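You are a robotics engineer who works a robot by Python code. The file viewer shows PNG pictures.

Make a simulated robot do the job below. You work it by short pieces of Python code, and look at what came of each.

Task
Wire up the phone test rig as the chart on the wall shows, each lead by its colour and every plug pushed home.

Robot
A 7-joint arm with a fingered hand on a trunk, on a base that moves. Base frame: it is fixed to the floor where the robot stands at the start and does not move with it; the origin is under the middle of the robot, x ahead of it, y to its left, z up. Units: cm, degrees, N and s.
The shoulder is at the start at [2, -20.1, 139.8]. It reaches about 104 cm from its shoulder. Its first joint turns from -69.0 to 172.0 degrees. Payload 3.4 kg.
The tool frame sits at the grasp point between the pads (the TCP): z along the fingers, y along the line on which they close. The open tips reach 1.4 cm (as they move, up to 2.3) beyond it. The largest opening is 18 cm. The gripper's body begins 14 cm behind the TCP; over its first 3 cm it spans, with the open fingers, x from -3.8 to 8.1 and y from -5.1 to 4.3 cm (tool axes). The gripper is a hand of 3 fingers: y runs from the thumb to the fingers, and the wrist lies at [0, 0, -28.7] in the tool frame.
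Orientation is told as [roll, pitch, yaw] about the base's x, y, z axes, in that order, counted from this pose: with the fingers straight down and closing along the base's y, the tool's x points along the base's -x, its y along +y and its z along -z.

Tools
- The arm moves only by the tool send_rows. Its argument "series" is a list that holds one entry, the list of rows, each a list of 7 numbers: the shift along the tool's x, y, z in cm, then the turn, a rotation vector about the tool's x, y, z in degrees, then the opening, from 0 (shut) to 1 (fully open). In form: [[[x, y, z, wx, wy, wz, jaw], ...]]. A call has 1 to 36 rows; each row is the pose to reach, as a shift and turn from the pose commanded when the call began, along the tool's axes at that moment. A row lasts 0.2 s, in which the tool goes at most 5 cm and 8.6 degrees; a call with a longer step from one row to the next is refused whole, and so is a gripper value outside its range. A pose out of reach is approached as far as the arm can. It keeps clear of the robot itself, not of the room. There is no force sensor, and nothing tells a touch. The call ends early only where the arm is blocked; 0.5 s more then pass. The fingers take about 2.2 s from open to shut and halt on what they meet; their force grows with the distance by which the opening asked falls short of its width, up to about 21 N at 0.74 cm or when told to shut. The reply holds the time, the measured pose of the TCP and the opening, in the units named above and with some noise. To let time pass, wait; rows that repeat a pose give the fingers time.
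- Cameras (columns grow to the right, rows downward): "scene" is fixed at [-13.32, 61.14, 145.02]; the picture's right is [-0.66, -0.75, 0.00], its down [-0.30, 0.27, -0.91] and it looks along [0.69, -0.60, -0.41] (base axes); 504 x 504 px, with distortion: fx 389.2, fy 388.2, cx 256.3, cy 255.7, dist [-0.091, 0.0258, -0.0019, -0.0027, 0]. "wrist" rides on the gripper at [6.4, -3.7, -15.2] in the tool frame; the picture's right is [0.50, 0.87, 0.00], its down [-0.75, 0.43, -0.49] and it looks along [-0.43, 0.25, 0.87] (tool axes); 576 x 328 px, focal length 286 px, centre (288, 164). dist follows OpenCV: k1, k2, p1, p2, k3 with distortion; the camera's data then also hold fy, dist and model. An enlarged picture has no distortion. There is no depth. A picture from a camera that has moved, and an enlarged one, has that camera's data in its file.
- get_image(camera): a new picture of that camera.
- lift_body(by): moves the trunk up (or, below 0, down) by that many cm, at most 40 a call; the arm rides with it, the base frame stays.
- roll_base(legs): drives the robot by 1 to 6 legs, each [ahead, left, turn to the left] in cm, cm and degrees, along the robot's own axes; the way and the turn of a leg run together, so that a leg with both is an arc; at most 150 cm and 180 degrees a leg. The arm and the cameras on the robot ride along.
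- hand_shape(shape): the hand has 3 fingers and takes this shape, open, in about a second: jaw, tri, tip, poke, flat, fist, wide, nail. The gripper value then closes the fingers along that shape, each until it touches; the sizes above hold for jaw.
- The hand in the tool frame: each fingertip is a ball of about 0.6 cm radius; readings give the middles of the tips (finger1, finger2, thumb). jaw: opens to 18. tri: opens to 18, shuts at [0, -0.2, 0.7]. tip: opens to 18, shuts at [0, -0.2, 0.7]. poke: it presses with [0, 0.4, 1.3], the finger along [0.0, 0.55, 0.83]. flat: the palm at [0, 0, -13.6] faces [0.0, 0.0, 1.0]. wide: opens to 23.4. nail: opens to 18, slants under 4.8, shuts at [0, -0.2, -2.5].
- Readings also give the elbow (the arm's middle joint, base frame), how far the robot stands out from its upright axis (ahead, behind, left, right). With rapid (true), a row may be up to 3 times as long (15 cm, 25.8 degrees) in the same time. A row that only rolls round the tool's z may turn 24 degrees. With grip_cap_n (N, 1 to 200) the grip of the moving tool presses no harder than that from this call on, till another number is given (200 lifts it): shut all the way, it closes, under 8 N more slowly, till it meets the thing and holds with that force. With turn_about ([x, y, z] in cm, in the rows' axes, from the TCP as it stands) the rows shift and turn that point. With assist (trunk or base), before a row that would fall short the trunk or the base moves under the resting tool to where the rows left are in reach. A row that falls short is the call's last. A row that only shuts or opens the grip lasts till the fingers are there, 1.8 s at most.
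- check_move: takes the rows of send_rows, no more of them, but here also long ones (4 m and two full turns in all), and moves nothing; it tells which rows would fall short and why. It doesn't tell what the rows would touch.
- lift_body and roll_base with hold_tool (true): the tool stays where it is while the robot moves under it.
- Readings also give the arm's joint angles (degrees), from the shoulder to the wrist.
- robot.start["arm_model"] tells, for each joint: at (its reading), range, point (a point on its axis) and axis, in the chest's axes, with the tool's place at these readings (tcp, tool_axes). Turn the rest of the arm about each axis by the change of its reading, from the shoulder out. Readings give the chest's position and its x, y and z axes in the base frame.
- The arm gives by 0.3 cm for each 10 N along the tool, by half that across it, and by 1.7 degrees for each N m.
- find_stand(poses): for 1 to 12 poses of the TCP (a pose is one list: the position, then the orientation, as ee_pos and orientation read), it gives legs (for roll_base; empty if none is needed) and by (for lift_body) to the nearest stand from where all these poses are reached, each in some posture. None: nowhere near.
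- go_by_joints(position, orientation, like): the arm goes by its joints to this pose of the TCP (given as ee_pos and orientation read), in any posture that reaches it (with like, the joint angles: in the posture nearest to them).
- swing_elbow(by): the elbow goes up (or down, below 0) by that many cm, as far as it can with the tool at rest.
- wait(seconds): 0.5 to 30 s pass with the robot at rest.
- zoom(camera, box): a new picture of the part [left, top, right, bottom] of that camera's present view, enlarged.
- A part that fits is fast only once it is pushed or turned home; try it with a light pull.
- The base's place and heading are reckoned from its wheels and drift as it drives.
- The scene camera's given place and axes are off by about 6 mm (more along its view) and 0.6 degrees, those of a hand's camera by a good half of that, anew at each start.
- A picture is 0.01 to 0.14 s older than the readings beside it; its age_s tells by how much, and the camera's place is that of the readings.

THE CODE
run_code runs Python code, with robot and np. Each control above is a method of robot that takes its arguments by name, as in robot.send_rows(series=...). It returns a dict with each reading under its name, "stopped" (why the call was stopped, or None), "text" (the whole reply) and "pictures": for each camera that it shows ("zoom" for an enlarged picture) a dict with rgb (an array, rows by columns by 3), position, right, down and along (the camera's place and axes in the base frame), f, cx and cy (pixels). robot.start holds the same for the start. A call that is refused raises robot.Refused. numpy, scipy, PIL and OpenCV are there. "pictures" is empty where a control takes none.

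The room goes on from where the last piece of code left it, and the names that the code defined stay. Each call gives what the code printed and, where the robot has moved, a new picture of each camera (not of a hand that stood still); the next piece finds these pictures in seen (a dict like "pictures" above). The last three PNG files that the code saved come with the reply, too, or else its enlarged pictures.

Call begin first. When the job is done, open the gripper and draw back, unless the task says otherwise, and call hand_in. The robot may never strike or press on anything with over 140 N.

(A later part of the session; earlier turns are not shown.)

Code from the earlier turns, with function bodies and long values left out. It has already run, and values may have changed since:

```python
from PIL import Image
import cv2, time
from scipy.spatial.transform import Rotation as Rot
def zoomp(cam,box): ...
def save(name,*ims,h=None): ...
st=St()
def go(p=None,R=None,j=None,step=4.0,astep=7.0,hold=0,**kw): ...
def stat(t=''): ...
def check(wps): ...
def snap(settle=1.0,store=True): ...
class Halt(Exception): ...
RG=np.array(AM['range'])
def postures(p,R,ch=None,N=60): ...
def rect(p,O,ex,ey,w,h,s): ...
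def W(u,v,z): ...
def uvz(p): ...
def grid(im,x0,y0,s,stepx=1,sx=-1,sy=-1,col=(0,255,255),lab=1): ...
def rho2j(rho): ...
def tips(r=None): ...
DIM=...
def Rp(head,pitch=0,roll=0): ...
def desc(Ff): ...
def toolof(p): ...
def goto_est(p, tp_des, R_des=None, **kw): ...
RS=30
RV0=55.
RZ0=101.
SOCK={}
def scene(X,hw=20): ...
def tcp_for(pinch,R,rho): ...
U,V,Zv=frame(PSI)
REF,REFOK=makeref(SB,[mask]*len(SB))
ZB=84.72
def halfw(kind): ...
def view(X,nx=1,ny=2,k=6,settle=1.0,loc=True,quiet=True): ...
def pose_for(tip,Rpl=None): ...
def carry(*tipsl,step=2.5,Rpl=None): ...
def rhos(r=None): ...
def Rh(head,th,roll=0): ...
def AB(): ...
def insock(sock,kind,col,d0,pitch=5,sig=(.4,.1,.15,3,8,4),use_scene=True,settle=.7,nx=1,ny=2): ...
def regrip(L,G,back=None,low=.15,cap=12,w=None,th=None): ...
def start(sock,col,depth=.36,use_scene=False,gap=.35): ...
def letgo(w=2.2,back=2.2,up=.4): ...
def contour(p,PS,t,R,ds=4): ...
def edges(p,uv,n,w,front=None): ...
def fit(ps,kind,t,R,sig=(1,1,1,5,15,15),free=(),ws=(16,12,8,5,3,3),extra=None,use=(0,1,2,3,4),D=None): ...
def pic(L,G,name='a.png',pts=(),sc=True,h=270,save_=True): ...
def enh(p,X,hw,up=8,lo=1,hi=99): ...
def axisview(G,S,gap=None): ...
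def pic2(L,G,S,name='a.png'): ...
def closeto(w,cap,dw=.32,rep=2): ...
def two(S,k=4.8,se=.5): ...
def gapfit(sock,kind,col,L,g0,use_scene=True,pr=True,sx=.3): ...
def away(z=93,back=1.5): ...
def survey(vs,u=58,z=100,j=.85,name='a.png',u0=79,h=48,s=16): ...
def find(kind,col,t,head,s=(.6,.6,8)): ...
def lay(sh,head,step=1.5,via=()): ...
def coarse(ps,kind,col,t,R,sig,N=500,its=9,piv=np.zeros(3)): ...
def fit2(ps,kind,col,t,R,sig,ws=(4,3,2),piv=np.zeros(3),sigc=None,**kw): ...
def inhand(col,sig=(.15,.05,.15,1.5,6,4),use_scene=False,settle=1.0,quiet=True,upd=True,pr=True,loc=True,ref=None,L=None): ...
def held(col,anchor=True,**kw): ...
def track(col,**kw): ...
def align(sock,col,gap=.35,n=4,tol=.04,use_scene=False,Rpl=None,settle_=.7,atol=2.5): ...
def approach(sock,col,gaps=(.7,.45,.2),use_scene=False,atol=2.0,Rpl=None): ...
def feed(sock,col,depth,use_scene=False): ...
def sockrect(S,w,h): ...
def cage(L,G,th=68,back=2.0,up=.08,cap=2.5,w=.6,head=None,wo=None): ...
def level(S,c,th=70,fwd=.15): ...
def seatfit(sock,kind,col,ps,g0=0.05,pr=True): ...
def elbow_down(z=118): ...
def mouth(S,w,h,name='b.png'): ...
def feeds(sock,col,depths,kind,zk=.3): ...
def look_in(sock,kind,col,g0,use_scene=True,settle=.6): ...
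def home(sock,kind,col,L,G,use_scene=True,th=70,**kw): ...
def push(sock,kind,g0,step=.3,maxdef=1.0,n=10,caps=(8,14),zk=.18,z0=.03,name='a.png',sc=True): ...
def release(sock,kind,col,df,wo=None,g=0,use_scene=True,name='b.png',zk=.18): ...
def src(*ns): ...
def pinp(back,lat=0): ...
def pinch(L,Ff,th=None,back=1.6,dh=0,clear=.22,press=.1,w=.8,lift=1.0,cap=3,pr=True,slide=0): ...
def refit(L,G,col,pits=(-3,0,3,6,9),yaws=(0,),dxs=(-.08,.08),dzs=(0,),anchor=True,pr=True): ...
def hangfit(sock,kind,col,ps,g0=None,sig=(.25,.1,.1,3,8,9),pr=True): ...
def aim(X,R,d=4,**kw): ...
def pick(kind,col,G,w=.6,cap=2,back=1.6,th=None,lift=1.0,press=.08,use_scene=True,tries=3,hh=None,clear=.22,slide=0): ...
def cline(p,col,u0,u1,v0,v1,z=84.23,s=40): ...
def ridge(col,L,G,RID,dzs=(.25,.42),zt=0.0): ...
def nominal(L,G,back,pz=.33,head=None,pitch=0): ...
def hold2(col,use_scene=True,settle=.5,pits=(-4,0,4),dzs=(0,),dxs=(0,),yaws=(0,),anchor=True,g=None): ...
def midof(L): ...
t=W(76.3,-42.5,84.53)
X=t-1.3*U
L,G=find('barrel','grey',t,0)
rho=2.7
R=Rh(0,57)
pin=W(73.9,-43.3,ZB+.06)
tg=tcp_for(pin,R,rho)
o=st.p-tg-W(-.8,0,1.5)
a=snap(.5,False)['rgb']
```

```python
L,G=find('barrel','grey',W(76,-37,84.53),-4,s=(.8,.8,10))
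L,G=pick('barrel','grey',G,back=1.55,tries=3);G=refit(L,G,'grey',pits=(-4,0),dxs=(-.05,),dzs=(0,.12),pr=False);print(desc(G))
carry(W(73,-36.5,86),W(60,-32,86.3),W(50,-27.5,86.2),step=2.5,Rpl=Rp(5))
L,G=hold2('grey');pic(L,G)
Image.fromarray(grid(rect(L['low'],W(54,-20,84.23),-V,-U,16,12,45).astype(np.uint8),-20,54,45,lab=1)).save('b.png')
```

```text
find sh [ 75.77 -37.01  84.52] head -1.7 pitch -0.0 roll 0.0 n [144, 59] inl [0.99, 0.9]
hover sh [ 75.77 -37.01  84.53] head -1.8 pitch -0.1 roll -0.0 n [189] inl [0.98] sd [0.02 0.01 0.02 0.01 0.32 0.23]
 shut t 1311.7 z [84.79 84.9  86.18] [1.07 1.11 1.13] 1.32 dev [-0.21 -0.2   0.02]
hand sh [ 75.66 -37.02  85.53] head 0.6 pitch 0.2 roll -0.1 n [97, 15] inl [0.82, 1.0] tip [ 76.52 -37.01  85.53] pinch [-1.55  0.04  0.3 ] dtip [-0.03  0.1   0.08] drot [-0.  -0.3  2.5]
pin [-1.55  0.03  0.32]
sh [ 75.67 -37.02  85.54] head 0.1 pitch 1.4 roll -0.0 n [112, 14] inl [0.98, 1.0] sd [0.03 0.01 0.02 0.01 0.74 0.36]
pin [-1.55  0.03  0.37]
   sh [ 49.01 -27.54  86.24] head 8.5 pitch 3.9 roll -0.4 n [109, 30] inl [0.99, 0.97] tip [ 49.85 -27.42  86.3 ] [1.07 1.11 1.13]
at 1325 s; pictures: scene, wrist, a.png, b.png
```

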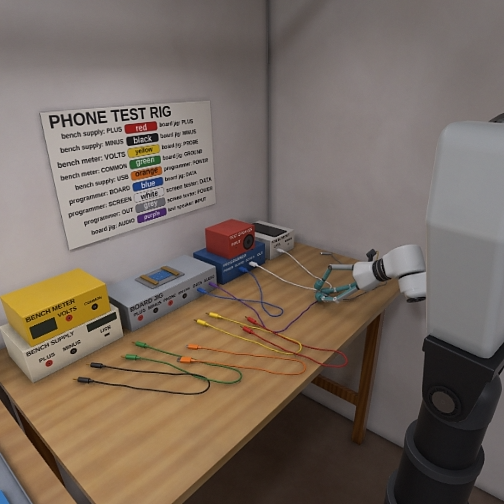

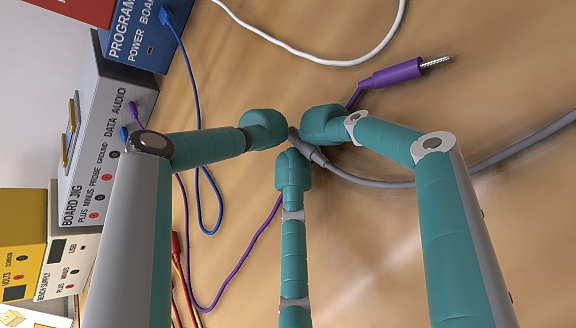

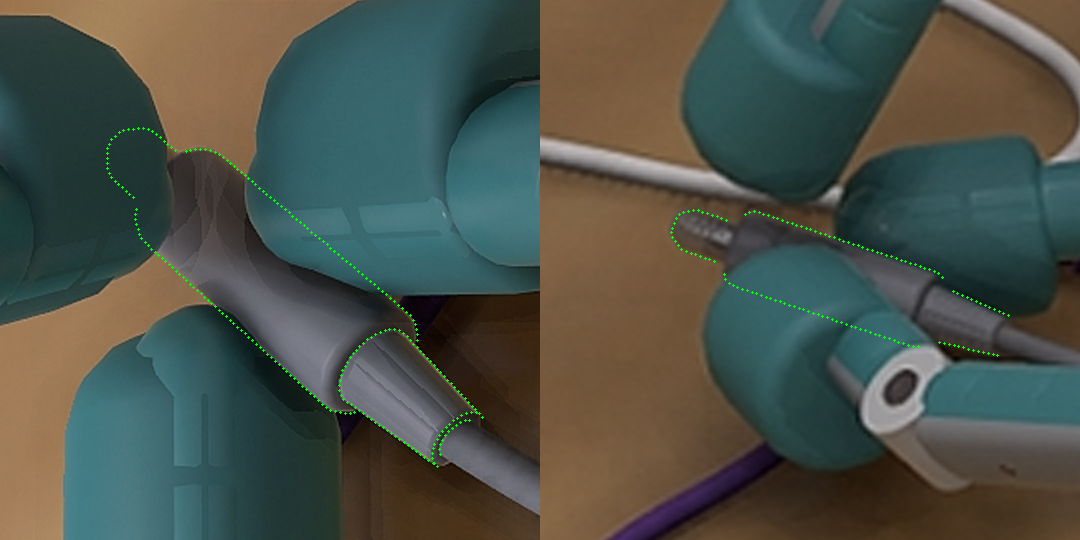

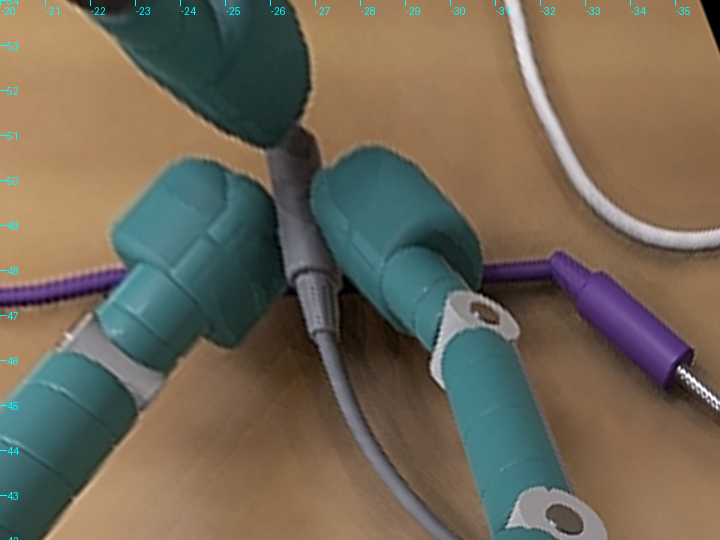

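```python
def renose(col,L,G,uc,sup=.45,cap=2,w=.6,clear=.1,press=.05):
    mid=G['t']+G['R']@G['pin'];d=(uc+sup-uvz(G['t'])[0])*U;dz=ZB+.03-mid[2]
    go(st.p+d,step=1);go(st.p+[0,0,dz],step=.35,hold=1)
    R=st.R;rc=np.mean(rhos()[:2]);rho=(halfw(G['kind'])+.6+clear)/.866;p0=st.p.copy()
    sh=lambda r:tcp_for(np.zeros(3),R,r)-tcp_for(np.zeros(3),R,rc)
    go(p0+sh(rho),j=rho2j(rho),hold=2);L1,G1=hold2(col,pits=(0,4,8),dzs=(0,-.15));im=pic(L1,G1,save_=False)
    return L1,G1,(p0,rc,rho,im)
L,G,ctx=renose('grey',L,G,47.7);save('a.png',*ctx[3]);print(tips())
```

```text
pin [-1.57 -0.04 -0.03]
   sh [ 48.13 -27.47  84.81] head 10.7 pitch 2.2 roll -0.5 n [36, 17] inl [0.86, 0.94] tip [ 48.97 -27.31  84.84] [1.4  1.35 1.48]
[[ 46.75 -29.05  84.76]
 [ 46.66 -26.65  84.65]
 [ 47.82 -27.7   86.54]]
at 1332 s; pictures: scene, wrist, a.png
```

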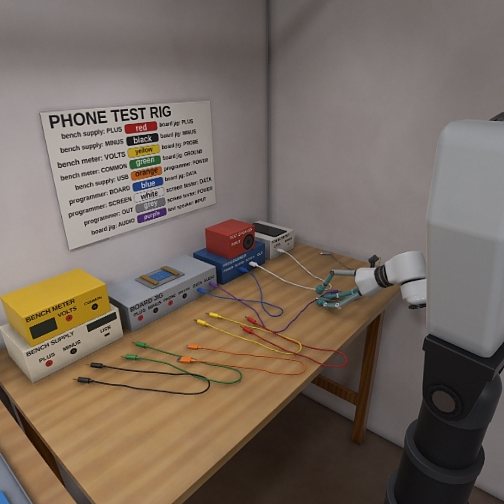

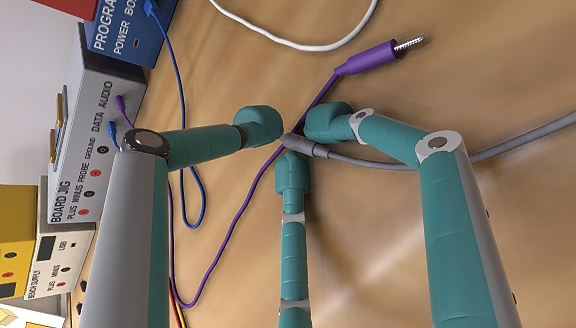

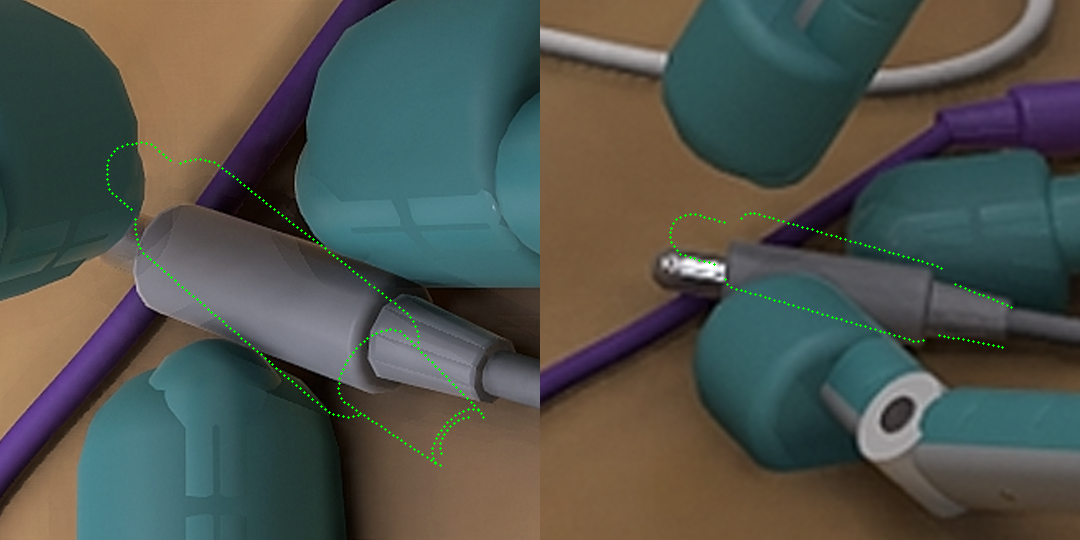

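```python
G=refit(L,G,'grey',pits=(3,8),yaws=(14,20,26,32),dxs=(0,.15),dzs=(0,));pic(L,G)
```

```text
164 sh [ 47.82 -27.16  84.84] head 26.7 pitch 0.9 roll -1.0 n [131, 21] inl [0.95, 0.95]
155 sh [ 48.01 -27.06  84.82] head 26.0 pitch 5.7 roll -1.6 n [114, 26] inl [0.92, 0.96]
154 sh [ 47.98 -27.08  84.83] head 26.2 pitch 4.4 roll -1.4 n [125, 23] inl [0.91, 0.87]
148 sh [ 47.98 -27.08  84.82] head 26.1 pitch 4.6 roll -1.5 n [123, 24] inl [0.88, 0.83]
145 sh [ 47.99 -27.07  84.82] head 26.0 pitch 5.2 roll -1.5 n [120, 25] inl [0.86, 0.84]
pin [-1.38 -0.03 -0.1 ]
at 1332 s; pictures: a.png
```

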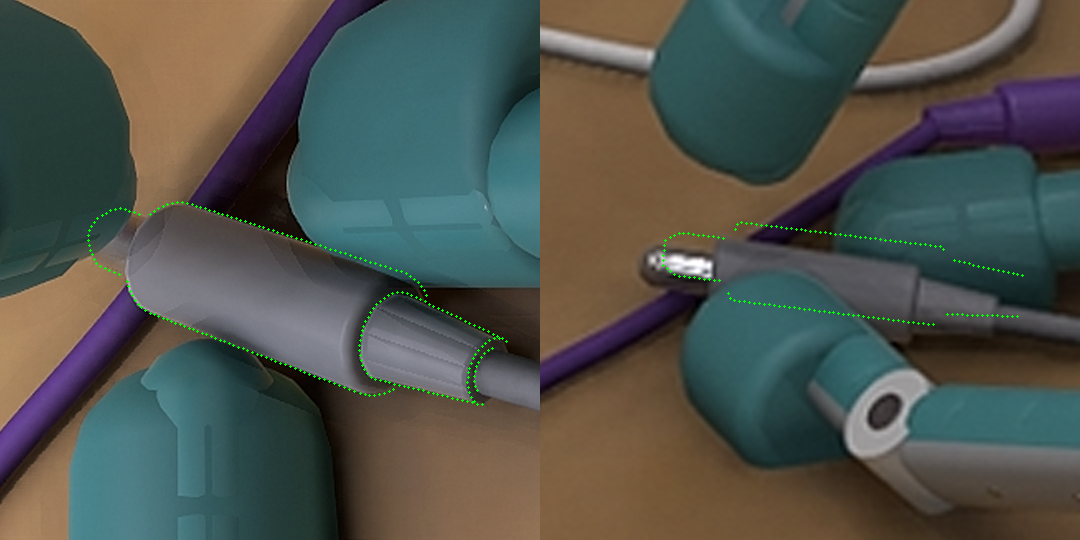

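```python
for p in G['ps']: p['rw']=1
H=fit2(G['ps'],'barrel','grey',G['t']+W(.2,.15,-.1),Rp(25,5),sig=(.25,.2,.15,.01,5,5));H['ps']=G['ps'];print(desc(H),H['R'].T@(midof(L)-H['t']));pic(L,H)
```

```text
sh [ 48.03 -27.02  84.59] head 26.5 pitch 1.8 roll -0.1 n [133, 44] inl [0.96, 0.89] sd [0.02 0.01 0.02 0.01 0.44 0.18] [-1.62 -0.06  0.18]
at 1332 s; pictures: a.png
```

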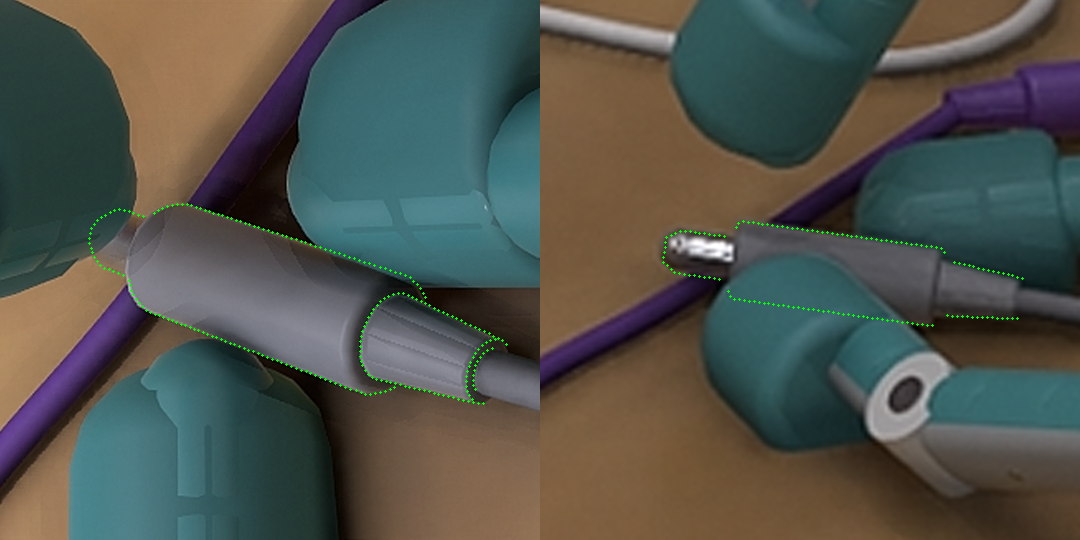

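```python
go(j=rho2j((.5+1.0)/.866),hold=1);go(st.p+[0,0,1.3],step=1)
H['t'][2]=84.53;H['R']=Rp(27)
L,G=pick('barrel','grey',H,back=1.7,tries=3,lift=.6);G=refit(L,G,'grey',pits=(-4,0),dxs=(-.05,),dzs=(0,.12),pr=False);print(desc(G))
t0=st.r['clock'];go(grip_cap_n=6,hold=1);Ls=[]
for i in range(6):
    L=view(st.p+st.R@st.g['t']-1.3*st.R@st.g['R'][:,0],1,1,4.6,settle=.5,loc=False);Ls.append((L,dict(st.r)));print(st.r['clock']-t0,rhos())
save('a.png',*[L['rgb'][:,160:420] for L,_ in Ls])
```

```text
hover sh [ 48.08 -26.96  84.53] head 27.9 pitch -0.1 roll 0.0 n [162] inl [0.77] sd [0.02 0.01 0.02 0.01 0.44 0.25]
 shut t 1345.5 z [84.95 84.88 86.04] [0.95 1.1  0.87] 1.03 dev [0.03 0.01 0.11]
hand sh [ 48.03 -26.92  85.17] head 30.2 pitch -0.1 roll -0.2 n [94, 34] inl [0.93, 0.97] tip [ 48.77 -26.49  85.16] pinch [-1.56  0.07  0.21] dtip [-0.04  0.1   0.17] drot [-0.   0.2  2.2]
pin [-1.55  0.06  0.21]
sh [ 48.01 -26.91  85.17] head 30.5 pitch -0.3 roll -0.2 n [96, 35] inl [0.92, 0.94] sd [0.03 0.01 0.02 0.01 0.61 0.38]
1.7000000000000455 [0.88 0.95 0.91]
2.2000000000000455 [0.88 0.95 0.91]
2.7000000000000455 [0.88 0.95 0.91]
3.2000000000000455 [0.88 0.95 0.91]
3.7000000000000455 [0.88 0.95 0.91]
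4.2000000000000455 [0.88 0.95 0.91]
at 1351 s; pictures: scene, wrist, a.png
```

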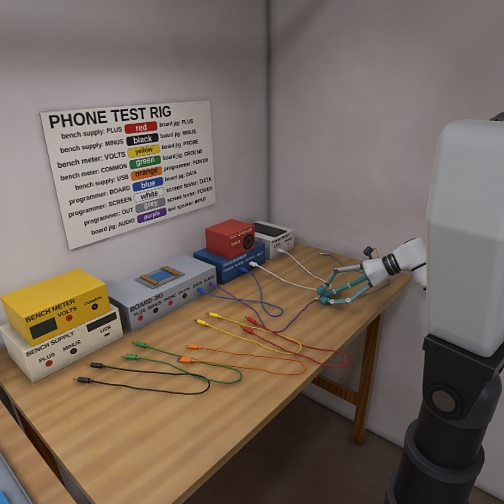

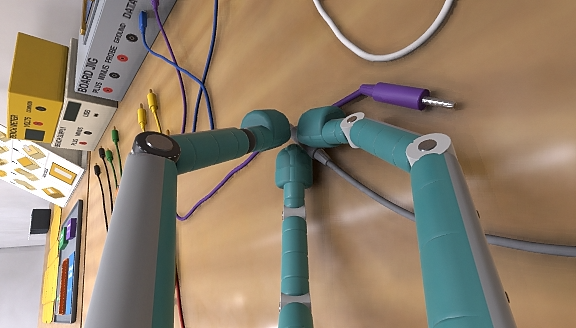

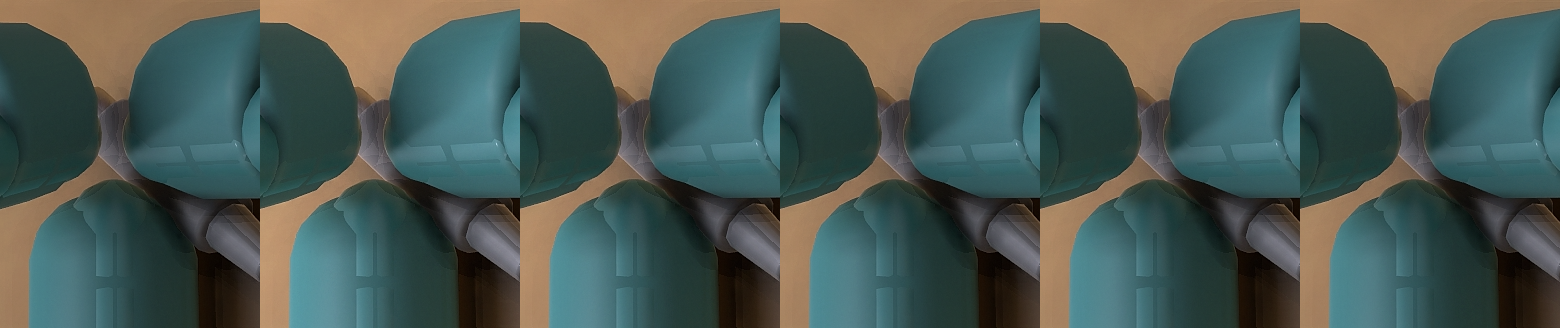

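```python
go(j=rho2j((.5+1.0)/.866),hold=1);go(st.p+[0,0,1.5],step=1)
GG=dict(kind='barrel',t=W(48.0,-26.9,84.53),R=Rp(30))
x=int((RV0+33)*RS);y=int((RZ0-94)*RS);crop=REF[max(y,0):y+int(5*RS),x:x+int(11*RS)];print(RS,RV0,RZ0,y)
Image.fromarray(grid(cv2.resize(crop,None,fx=80/RS,fy=80/RS,interpolation=cv2.INTER_CUBIC),-33,94,80,lab=1)).save('a.png')
R=Rh(45,57);tg=tcp_for(W(77.3,-37.6,93.5),R,1.1)
check([(W(60,-30,92),Rh(25,57)),(W(70,-37,95),Rh(35,57)),(tg,R)])
print(RG)
for m,q,e in postures(tg,R)[:4]: print(round(m),q.round(),uvz(e))
```

```text
30 55.0 101.0 210
would fall short: row 3 (row 3: the arm is stretched; short by 4.0 cm and 6.0 degrees; the last pose is in reach with the trunk moved by -15.0 cm; with assist the robot looks for a place from which the rows are in reach)
fingertips at the last pose, as now bent (base frame): [[83.0, -27.2, 93.2], [80.4, -25.2, 93.1], [82.6, -25.1, 95.3]]
[[ -66.  170.]
 [ -23.  147.]
 [-147.  147.]
 [   2.  144.]
 [-164.  164.]
 [-115.  115.]
 [-172.  172.]]
at 1353 s; pictures: scene, wrist, a.png
```

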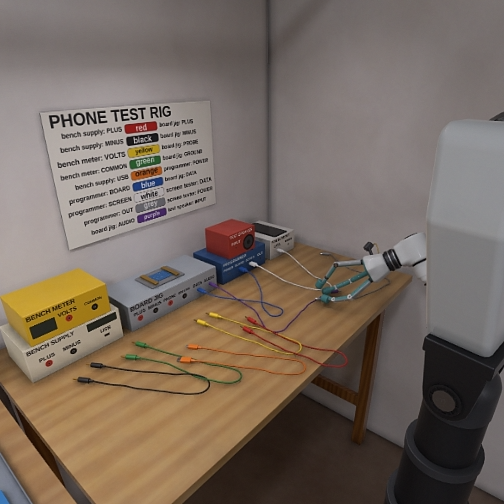

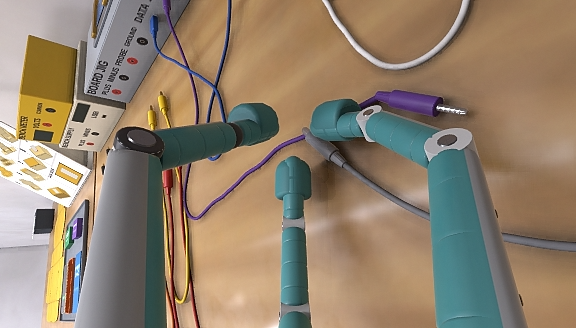

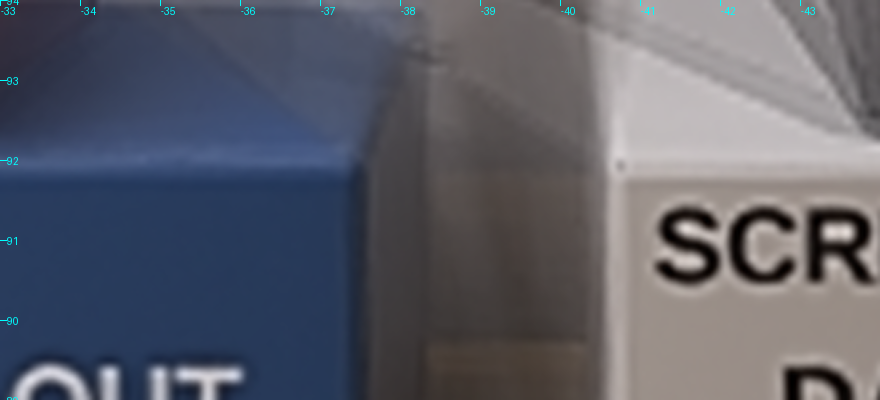

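```python
for nm,v,hd,ro in (('prog',-37.45,8,20),('tester',-40.7,-8,-20)):
    Rpl=Rp(hd,0,ro);R=Rpl@Rp(0).T@Rh(0,57);tg=tcp_for(W(77.6,v,92.6),R,1.1)
    print(nm);check([(W(55,-30,90),Rh(15,57)),(W(68,-37,93),Rh(hd,57)),(tg,R)])
    for m,q,e in postures(tg,R,N=25)[:2]: print(round(m),q.round(),uvz(e))
z=zoomp('scene',[252,216,302,266]);save('a.png',z['rgb'])
```

```text
prog
every row is in reach
fingertips at the last pose, as now bent (base frame): [[82.3, -27.3, 91.7], [81.5, -24.4, 92.8], [83.5, -26.1, 94.3]]
37 [ 59.  43. -90.  39.  -6.  29. -75.] [ 21.7  -36.44 120.45]
30 [ 52.  39. -65.  32. -35.  35. -65.] [ 21.64 -34.71 117.64]
tester
every row is in reach
fingertips at the last pose, as now bent (base frame): [[82.4, -30.7, 92.8], [82.4, -27.7, 91.7], [83.8, -28.4, 94.3]]
60 [  57.   44.  -87.   67.   -0.  -33. -109.] [ 20.35 -37.15 119.83]
33 [  39.   36.  -51.   67.    0.  -36. -139.] [ 18.19 -32.8  112.01]
at 1353 s; pictures: scene, wrist, a.png
```

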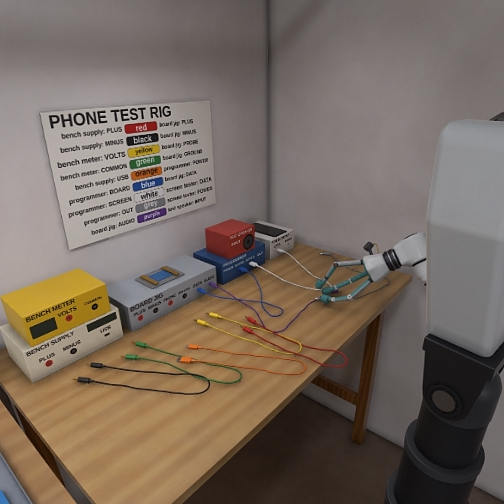

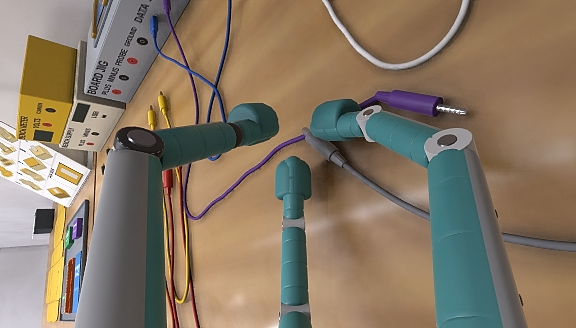

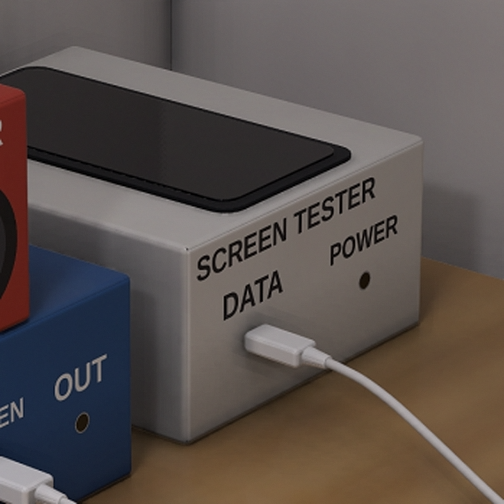

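```python
def qfit(L,G,col,**kw): return refit(L,G,col,**{**dict(pits=(0,),dxs=(0,),dzs=(0,),pr=False),**kw})
L,G=find('barrel','grey',GG['t'],30)
L,G=pick('barrel','grey',G,back=1.65,tries=3,lift=1.0);G=qfit(L,G,'grey',pits=(-3,),dzs=(.1,));print(desc(G))
EDG=dict(p=W(77.25+.55,-40.74,92.53),R=Rp(-5,0,-22))
def edge_over(E,h=.6):
    kind=st.g['kind'];mid=np.array(st.r['fingertips'])[AB()].mean(0);b=-(st.g['R'].T@(mid-st.g['t']))[0]
    return E['p']+E['R'][:,0]*(b+DIM[kind]['l'])+[0,0,h]
carry(W(55,-27,87.5),step=2.5,Rpl=Rp(22));carry(W(66,-36,91),step=2.5,Rpl=Rp(8));carry(W(74,-40.5,93.8),edge_over(EDG,.8),step=2.2,Rpl=EDG['R']);stat()
L,G=hold2('grey',pits=(0,5,10));pic(L,G,pts=[EDG['p']-[0,0,.5]]);print(uvz(G['t']+G['R'][:,0]*G['pin'][0]-EDG['p']))
```

```text
find sh [ 48.02 -26.8   84.55] head 34.8 pitch 0.4 roll -0.0 n [134, 34] inl [0.76, 0.71]
hover sh [ 47.96 -26.81  84.53] head 35.1 pitch -0.1 roll 0.0 n [160] inl [0.79] sd [0.02 0.01 0.02 0.01 0.42 0.25]
 shut t 1364.4 z [84.72 84.78 86.05] [1.08 1.07 1.04] 1.17 dev [-0.17  0.03  0.04]
hand sh [ 48.02 -26.78  85.54] head 35.0 pitch 1.7 roll 0.0 n [105, 32] inl [0.9, 0.88] tip [ 48.73 -26.29  85.56] pinch [-1.51 -0.01  0.17] dtip [-0.06  0.02  0.2 ] drot [ 0.  -2.1 -0.3]
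pin [-1.46 -0.03  0.23]
sh [ 47.91 -26.76  85.35] head 37.4 pitch -3.6 roll 0.1 n [94, 23] inl [0.93, 0.87] sd [0.04 0.01 0.02 0.02 0.9  0.46]
 t 1371.7 pos [82.38, -28.73, 94.25] dev [-0.11 -0.12 -0.03] [-0.01 -0.08 -0.12] w 1.16 elb [21.91, -31.34, 112.25] q [38.7, 39.0, -53.9, 68.6, -8.4, -32.4, -129.8]
pin [-1.47  0.03  0.15]
   sh [ 79.17 -40.95  93.72] head -2.4 pitch 14.9 roll -22.3 n [99, 12] inl [0.96, 0.75] tip [ 80.   -40.99  93.95] [1.08 1.14 1.04]
[-0.05 -0.15  0.82]
at 1373 s; pictures: scene, wrist, a.png
```

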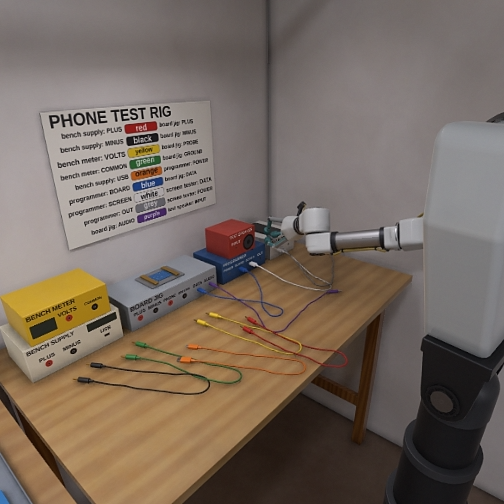

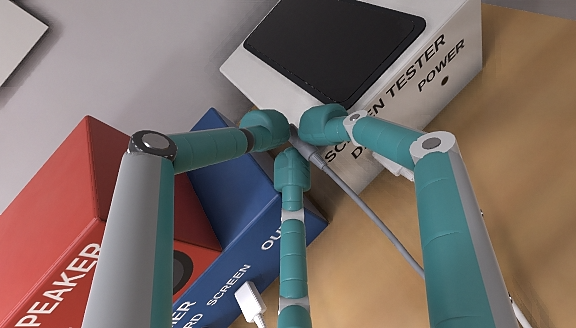

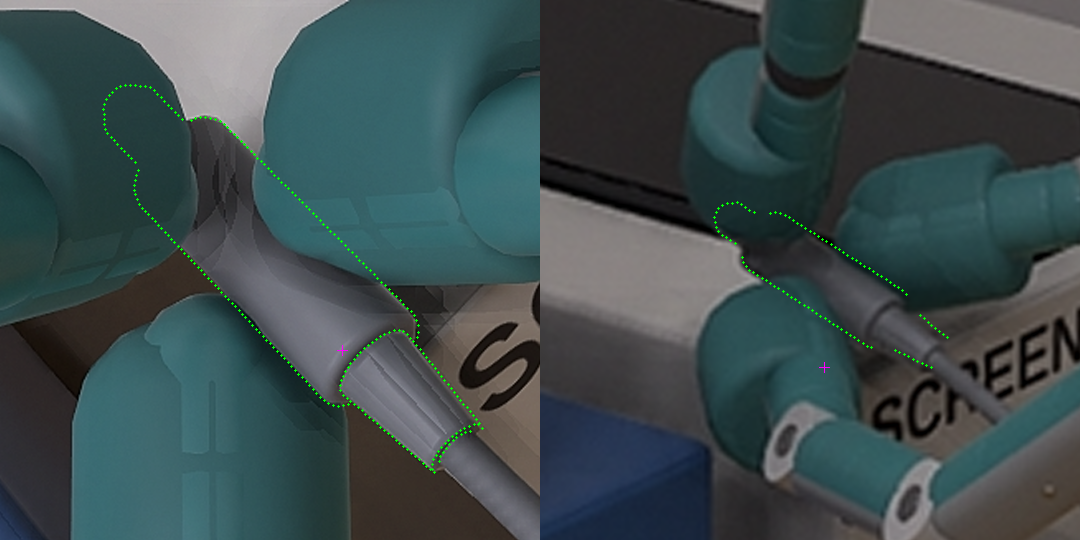

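```python
def edge_down(col,L,G,E,dzs=(.1,.28),zt=-.03,use_scene=True):
    e=G['t']+G['R'][:,0]*G['pin'][0]-E['p'];p0=st.p-e;up=E['R'][:,2];ims=[]
    go(p0+[0,0,.4],step=.5,hold=1);go(p0,step=.25)
    g=dict(st.g);mid=g['t']+g['R']@G['pin'];g['R']=st.R.T@E['R'];g['t']=mid-g['R']@G['pin'];st.g=g
    for dz in dzs:
        go(p0-dz*(up+Zv)/2,step=.2,hold=1);L,G=hold2(col,pits=(0,4),dzs=(0,-.15),use_scene=use_scene);print('   off',uvz(G['t']+G['R'][:,0]*G['pin'][0]-E['p']))
        ims.append(np.vstack([cv2.resize(i,(450,450)) for i in pic(L,G,save_=False,sc=use_scene)]))
        if G['pin'][2]<zt: break
    save('a.png',*ims);st.p0=p0;return L,G
L,G=edge_down('grey',L,G,EDG)
```

```text
pin [-1.64  0.07  0.28]
   sh [ 79.36 -40.83  92.74] head -3.3 pitch 6.7 roll -22.1 n [88, 13] inl [0.94, 0.85] tip [ 80.22 -40.88  92.84] [0.99 1.06 1.04]
   off [-0.06  0.    0.02]
pin [-1.64  0.06  0.17]
   sh [ 79.34 -40.91  92.66] head -3.8 pitch 3.9 roll -22.1 n [88, 10] inl [0.92, 0.9] tip [ 80.19 -40.97  92.72] [0.99 1.06 1.04]
   off [-0.1  -0.06  0.02]
at 1377 s; pictures: scene, wrist, a.png
```

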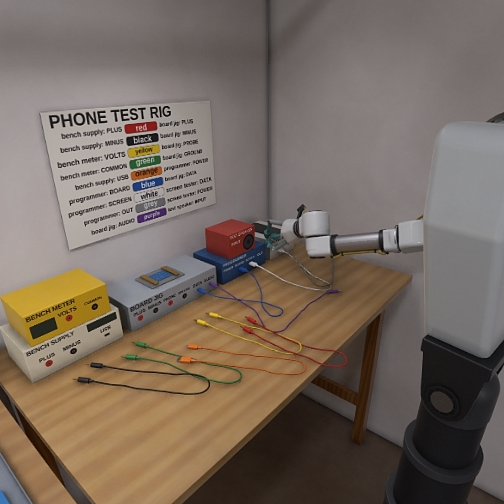

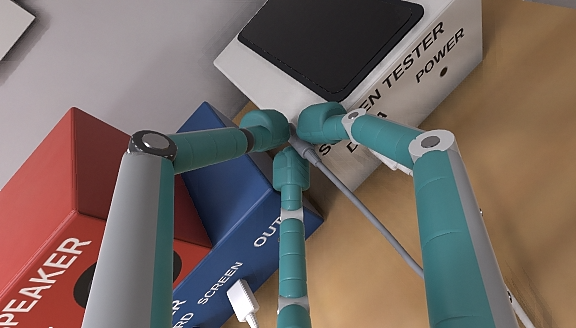

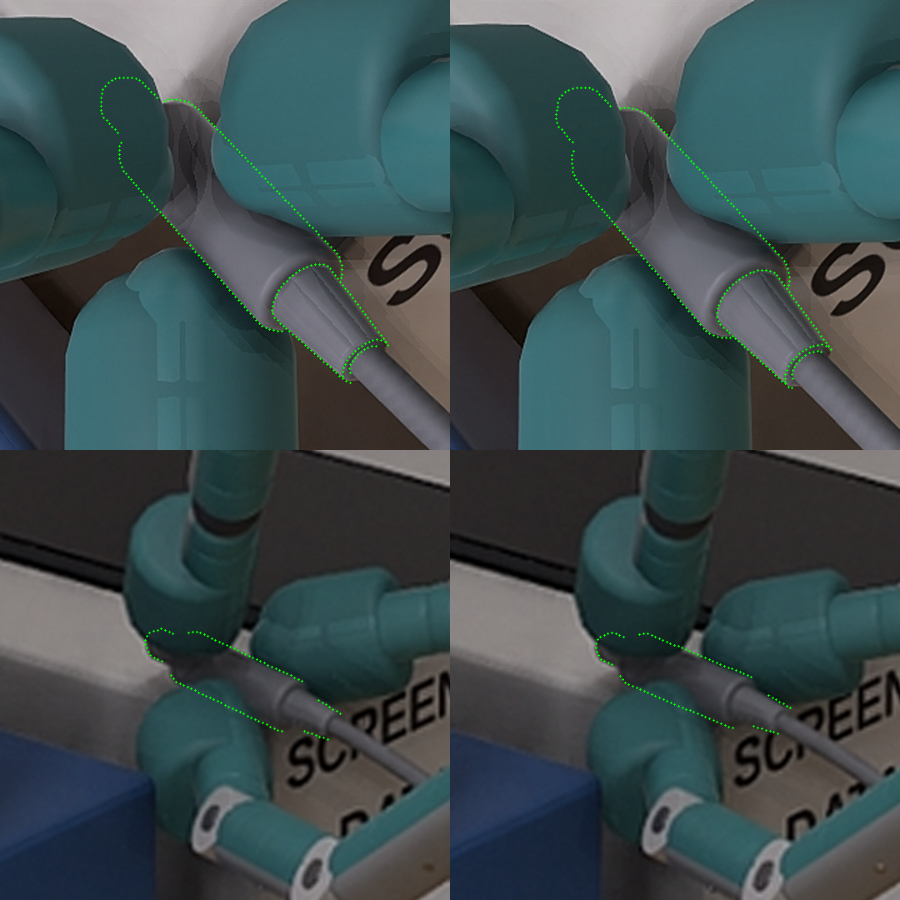

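```python
def edge_more(col,E,dzs,zt=-.03,use_scene=True):
    up=E['R'][:,2];ims=[]
    for dz in dzs:
        go(st.p0-dz*(up+Zv)/2,step=.2,hold=1);L,G=hold2(col,pits=(-3,0),dzs=(0,-.12),use_scene=use_scene);print('   off',uvz(G['t']+G['R'][:,0]*G['pin'][0]-E['p']),'tool-cmd',uvz(toolof(L)[0]-st.p),tips()[:2])
        ims.append(np.vstack([cv2.resize(i,(450,450)) for i in pic(L,G,save_=False,sc=use_scene)]))
        if G['pin'][2]<zt: break
    save('a.png',*ims);return L,G
L,G=edge_more('grey',EDG,(.48,.66))
```

```text
pin [-1.76  0.08  0.04]
   sh [ 79.41 -40.88  92.52] head -3.7 pitch 0.9 roll -22.1 n [89, 11] inl [0.88, 0.91] tip [ 80.27 -40.94  92.53] [0.99 1.06 1.04]
   off [-0.14 -0.03 -0.04] tool-cmd [-0.17 -0.14  0.04] [[ 77.54 -41.53  92.83]
 [ 77.84 -39.8   91.97]]
pin [-1.8  -0.05 -0.17]
   sh [ 79.41 -40.88  92.54] head -3.9 pitch 0.9 roll -22.1 n [104, 10] inl [0.91, 1.0] tip [ 80.27 -40.94  92.55] [1.19 0.96 1.04]
   off [-0.18 -0.02 -0.02] tool-cmd [-0.16 -0.14  0.07] [[ 77.43 -41.75  92.71]
 [ 77.68 -39.92  91.93]]
at 1379 s; pictures: scene, wrist, a.png
```

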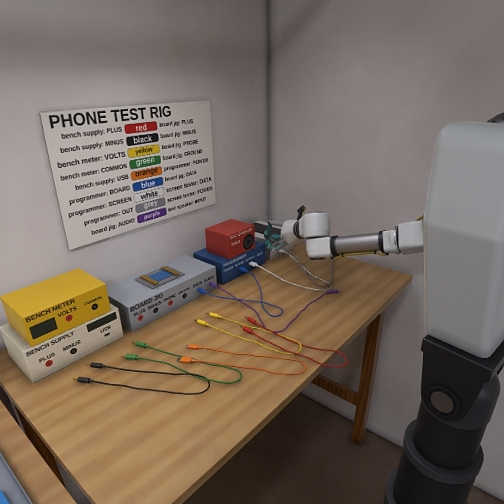

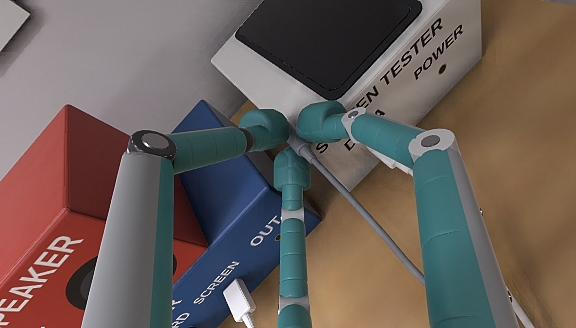

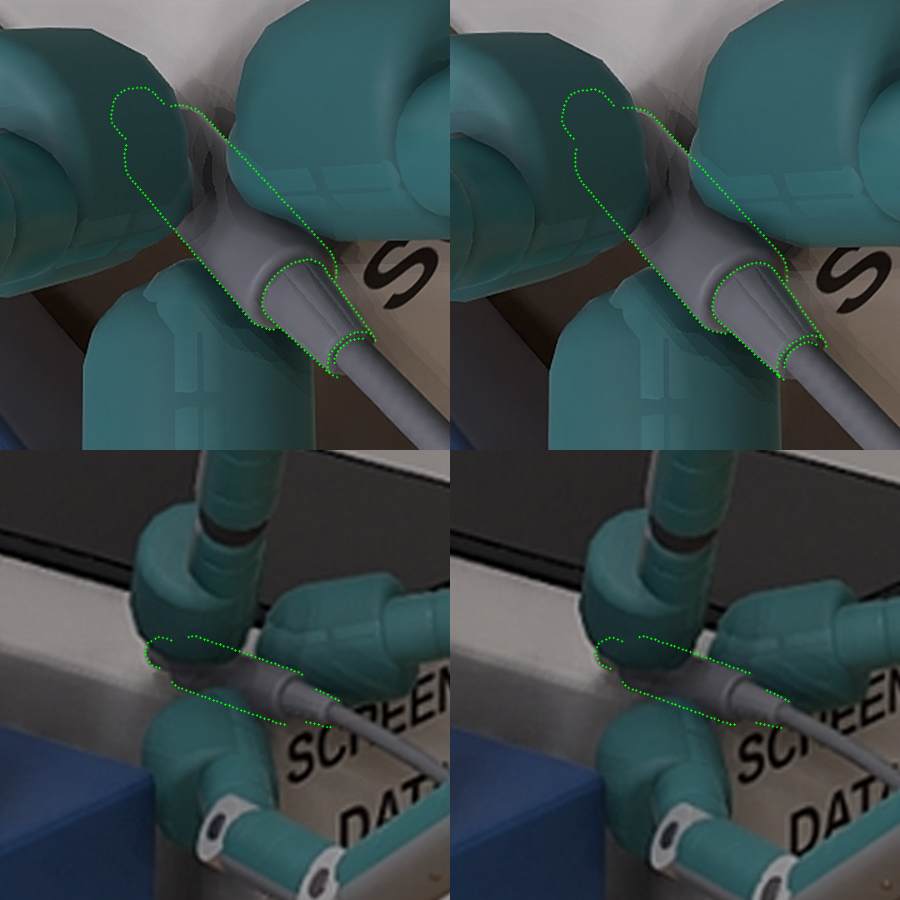

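```python
go(grip_cap_n=6,hold=2);print(rhos());go(st.p+[0,0,.9],step=.4)
L,G=hold2('grey',pits=(-4,0,4),dzs=(0,));a=pic(L,G,save_=False)
L,G=hold2('grey',pits=(0,),dzs=(0,),settle=2);save('a.png',*a,pic(L,G,save_=False)[0])
```

```text
[1.03 1.01 0.88]
pin [-1.58  0.04 -0.17]
   sh [ 79.3  -40.89  93.05] head -6.6 pitch -5.1 roll -22.1 n [75, 12] inl [0.88, 0.92] tip [ 80.15 -40.99  92.97] [0.96 1.03 0.91]
pin [-1.75 -0.   -0.07]
   sh [ 79.3  -40.9   93.06] head -7.0 pitch -4.6 roll -22.1 n [83, 10] inl [0.95, 0.8] tip [ 80.16 -41.    93.  ] [1.03 1.02 0.91]
at 1384 s; pictures: scene, wrist, a.png
```

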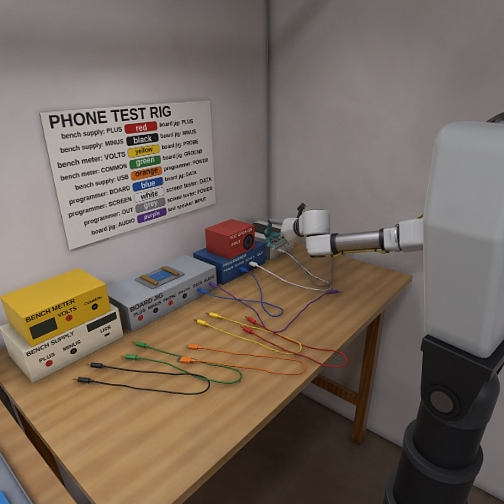

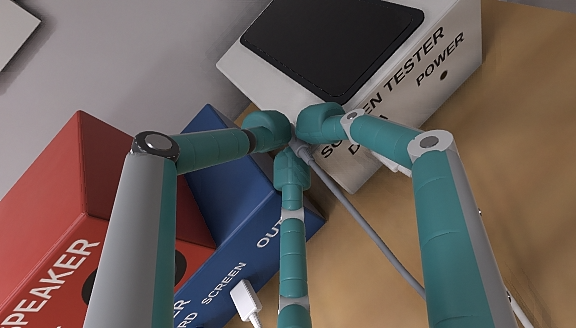

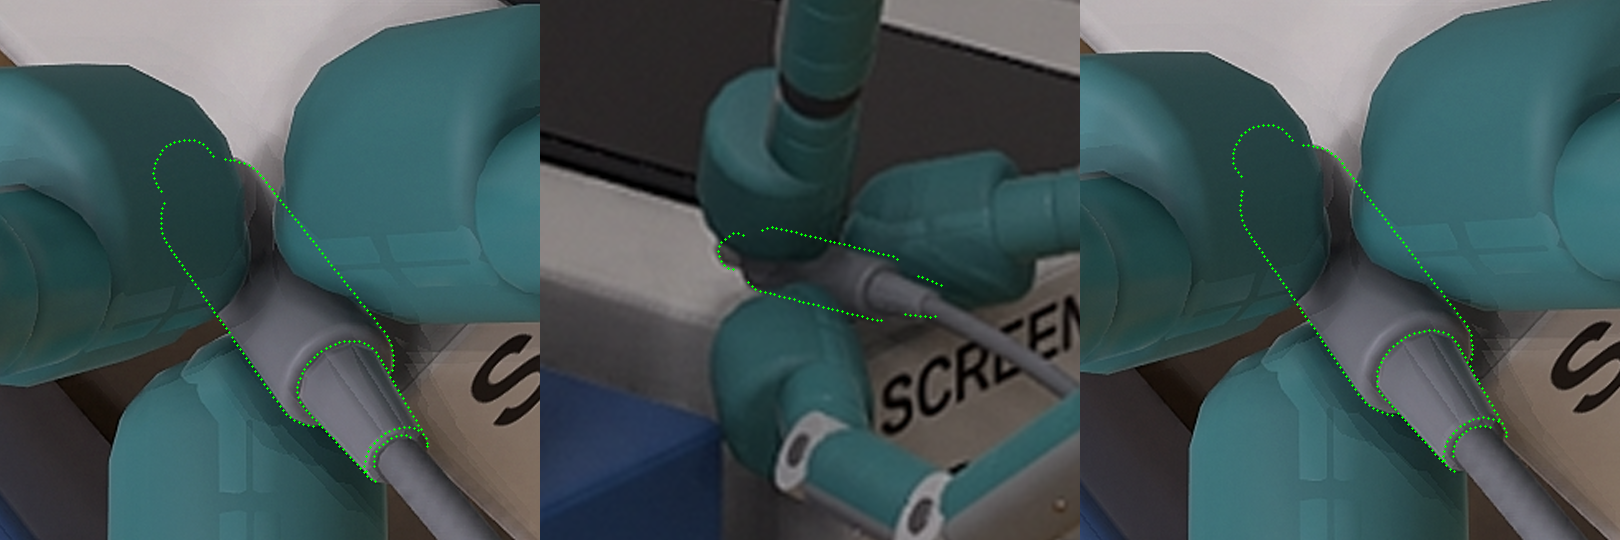

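```python
S=SOCK['pOUT']
carry(W(74.5,-40.5,93.3),step=1.5,Rpl=Rp(-5,-4,-15));carry(W(72,-36,90),W(72,-34.6,87.3),step=1.5);stat()
L,G=hold2('grey',pits=(-6,-3,0,3),dzs=(0,.1));pic(L,G)
```

```text
t 1387.3 pos [73.17, -24.3, 87.64] dev [-0.19 -0.19 -0.11] [-0.11  0.05  0.1 ] w 0.96 elb [11.96, -32.35, 107.57] q [17.7, 40.8, -38.3, 77.2, -13.0, -13.7, -117.2]
pin [-1.66 -0.08 -0.12]
   sh [ 71.   -34.67  87.15] head 0.8 pitch -0.7 roll -0.1 n [97, 15] inl [0.88, 1.0] tip [ 71.86 -34.65  87.14] [1.09 0.95 0.91]
at 1388 s; pictures: scene, wrist, a.png
```

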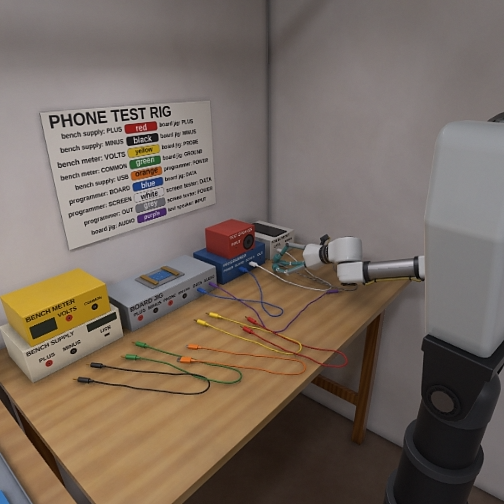

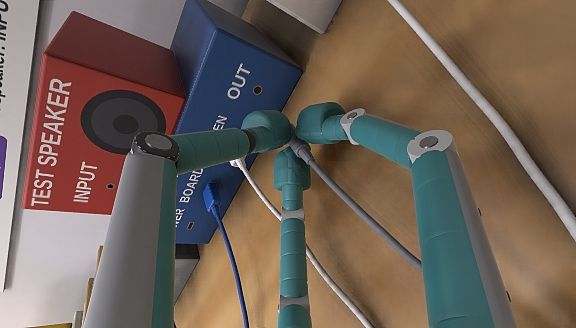

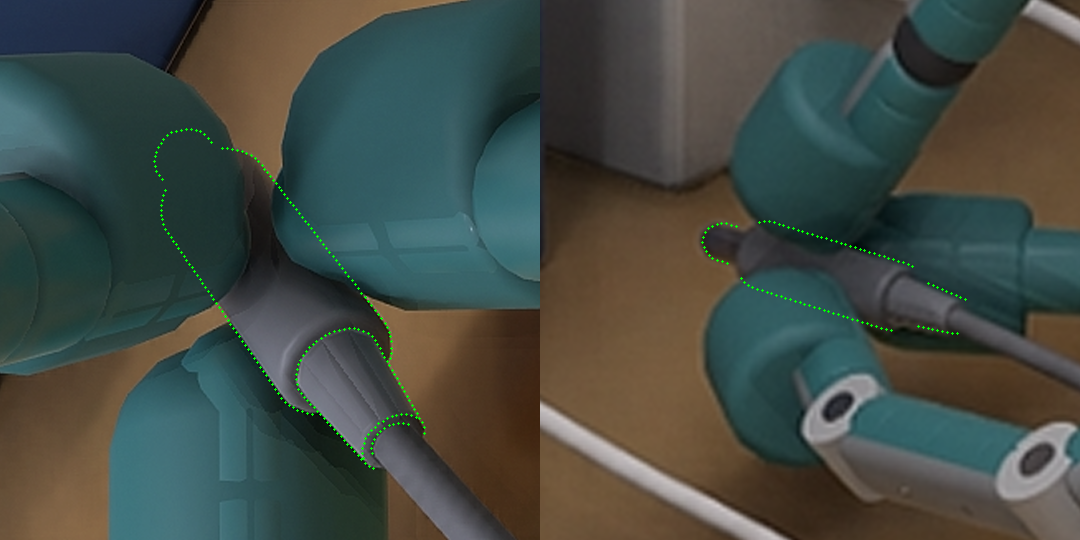

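```python
def trk(col,use_scene=True,settle=.6,sig=(.05,.03,.04,.7,2.5,1.5),ref=None):
    g=ref or st.ref;kind=g['kind'];L=view(st.p+st.R@g['t']-1.3*st.R@g['R'][:,0],1,1,4.6,settle=settle);tp,tR=toolof(L);st.col=col
    ps=[L]+([scene(tp)] if use_scene else [])
    if use_scene: ps[1]['inner']=False;ps[1]['wt']=1.6
    sig=np.array(sig,float)
    if 'R' in DIM[kind]: sig[3]=.01
    t=tp+tR@g['t'];R=tR@g['R'];piv=g['R'].T@(np.array(st.r['fingertips'])[AB()].mean(0)-g['t']);t0=t+R@piv
    pri=lambda a,B:np.r_[R.T@(a+B@piv-t0),Rot.from_matrix(R.T@B).as_rotvec(degrees=True)]/sig;res=[]
    for ws in ((4,3,2),(10,6,4,2)):
        H=fit(ps,kind,t,R,sig=(9,9,9,90,90,90),ws=ws,extra=pri,use=(0,2,3,4));res.append((sum(n*i for n,i in zip(H['n'],H['inl'])),H))
    G=max(res,key=lambda a:a[0])[1];l=DIM[kind]['l'];G['ps']=ps;G['tip']=G['t']+G['R'][:,0]*l;G['g']=dict(kind=kind,t=tR.T@(G['t']-tp),R=tR.T@G['R'])
    G['dtip']=R.T@(G['tip']-t-R[:,0]*l);G['drot']=Rot.from_matrix(R.T@G['R']).as_rotvec(degrees=True);G['pin']=G['R'].T@(tp+tR@np.array(st.r['fingertips'])[AB()].mean(0)-G['t']);st.g=G['g']
    return L,G
def appr2(sock,col,gaps=(.7,.45,.2),use_scene=True,atol=2.0):
    S=SOCK[sock];offs=[];carry(S-U,step=1.5)
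    for k in range(3):
        L,G=trk(col,use_scene,.8)
        if G['n'][0]<30 or G['inl'][0]<.55: print('PLUG NOT SEEN',desc(G));pic(L,G);raise Halt()
        if k==2 or np.degrees(np.linalg.norm(Rot.from_matrix(G['R']@Rp(0).T).as_rotvec()))<atol: break
        tp,tR=pose_for(S-1.0*U);goto_est(L,tp,tR,step=1,hold=1)
    off=G['tip']-st.p
    for g in gaps:
        go(S-g*U-off,step=.3,hold=1);L,G=trk(col,use_scene);offs.append(G['tip']-st.p);off=np.mean(offs,0)
        print(' appr',uvz(G['tip']-S),'dtip',G['dtip'],'drot',G['drot'].round(1),G['n'],G['inl'])
        if G['n'][0]<30 or G['inl'][0]<.55: print('PLUG NOT SEEN');pic(L,G);raise Halt()
    st.off=off;return L,G
def feed2(sock,col,depths,use_scene=True,goal=9,zk=.25,maxslip=.25):
    S=SOCK[sock];ims=[];give=0;ref0=dict(st.ref);ref=ref0
    for d in depths:
        go(S+d*U-st.off+Zv*zk*give,step=.12,hold=1);L,G=trk(col,use_scene,.5,sig=(.15,.06,.08,1,4,3),ref=ref);ref=G['g']
        tp,tR=toolof(L);l=DIM[G['kind']]['l'];nom=uvz(tp+tR@(ref0['t']+ref0['R'][:,0]*l)-S);give=max(0,d-nom[0]);dep=uvz(G['tip']-S);G['gap']=l-dep[0]
        print(f' feed {d} hand {nom} tip {dep} give {give:.2f} pin',G['pin'],desc(G).split(' sd')[0][24:],rhos())
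        ims.append(np.vstack([cv2.resize(i,(380,380)) for i in pic(L,G,save_=False,sc=use_scene,pts=[S])]))
        if dep[0]>goal or nom[0]-dep[0]>maxslip or G['n'][0]<30: break
    save('a.png',*ims[-4:]);return L,G,give
L,G=appr2('pOUT','grey')
L,G,give=feed2('pOUT','grey',[.15,.35,.55,.75])
```

```text
appr [-0.72 -0.08  0.06] dtip [ 0.01 -0.02  0.02] drot [-0.  -0.4 -0.4] [93, 6] [0.94, 0.83]
 appr [-0.44  0.06 -0.04] dtip [-0.   -0.03  0.04] drot [ 0.  -1.4 -0.1] [98, 7] [0.93, 1.0]
 appr [-0.22 -0.09  0.04] dtip [-0.03 -0.1   0.06] drot [ 0.  -1.9 -2.1] [92, 8] [0.93, 0.75]
 feed 0.15 hand [ 0.04  0.   -0.04] tip [ 0.02 -0.02  0.04] give 0.11 pin [-1.69 -0.05 -0.06] ] head -0.5 pitch 2.6 roll -0.1 n [93, 8] inl [0.88, 1.0] [1.11 1.01 0.91]
 feed 0.35 hand [0.19 0.03 0.03] tip [ 0.15 -0.04  0.08] give 0.16 pin [-1.65  0.01 -0.09] ] head -1.7 pitch 2.0 roll -0.0 n [91, 7] inl [0.93, 1.0] [1.   1.01 0.69]
 feed 0.55 hand [ 0.33 -0.02  0.  ] tip [ 0.24 -0.04  0.08] give 0.22 pin [-1.65 -0.01 -0.07] ] head -0.7 pitch 2.8 roll -0.1 n [89, 9] inl [0.92, 0.89] [1.   0.98 0.69]
 feed 0.75 hand [ 0.51 -0.06 -0.03] tip [ 0.37 -0.04  0.07] give 0.24 pin [-1.62 -0.01 -0.13] ] head 0.4 pitch 3.3 roll -0.1 n [94, 8] inl [0.93, 1.0] [1.   1.04 0.69]
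at 1400 s; pictures: scene, wrist, a.png
```

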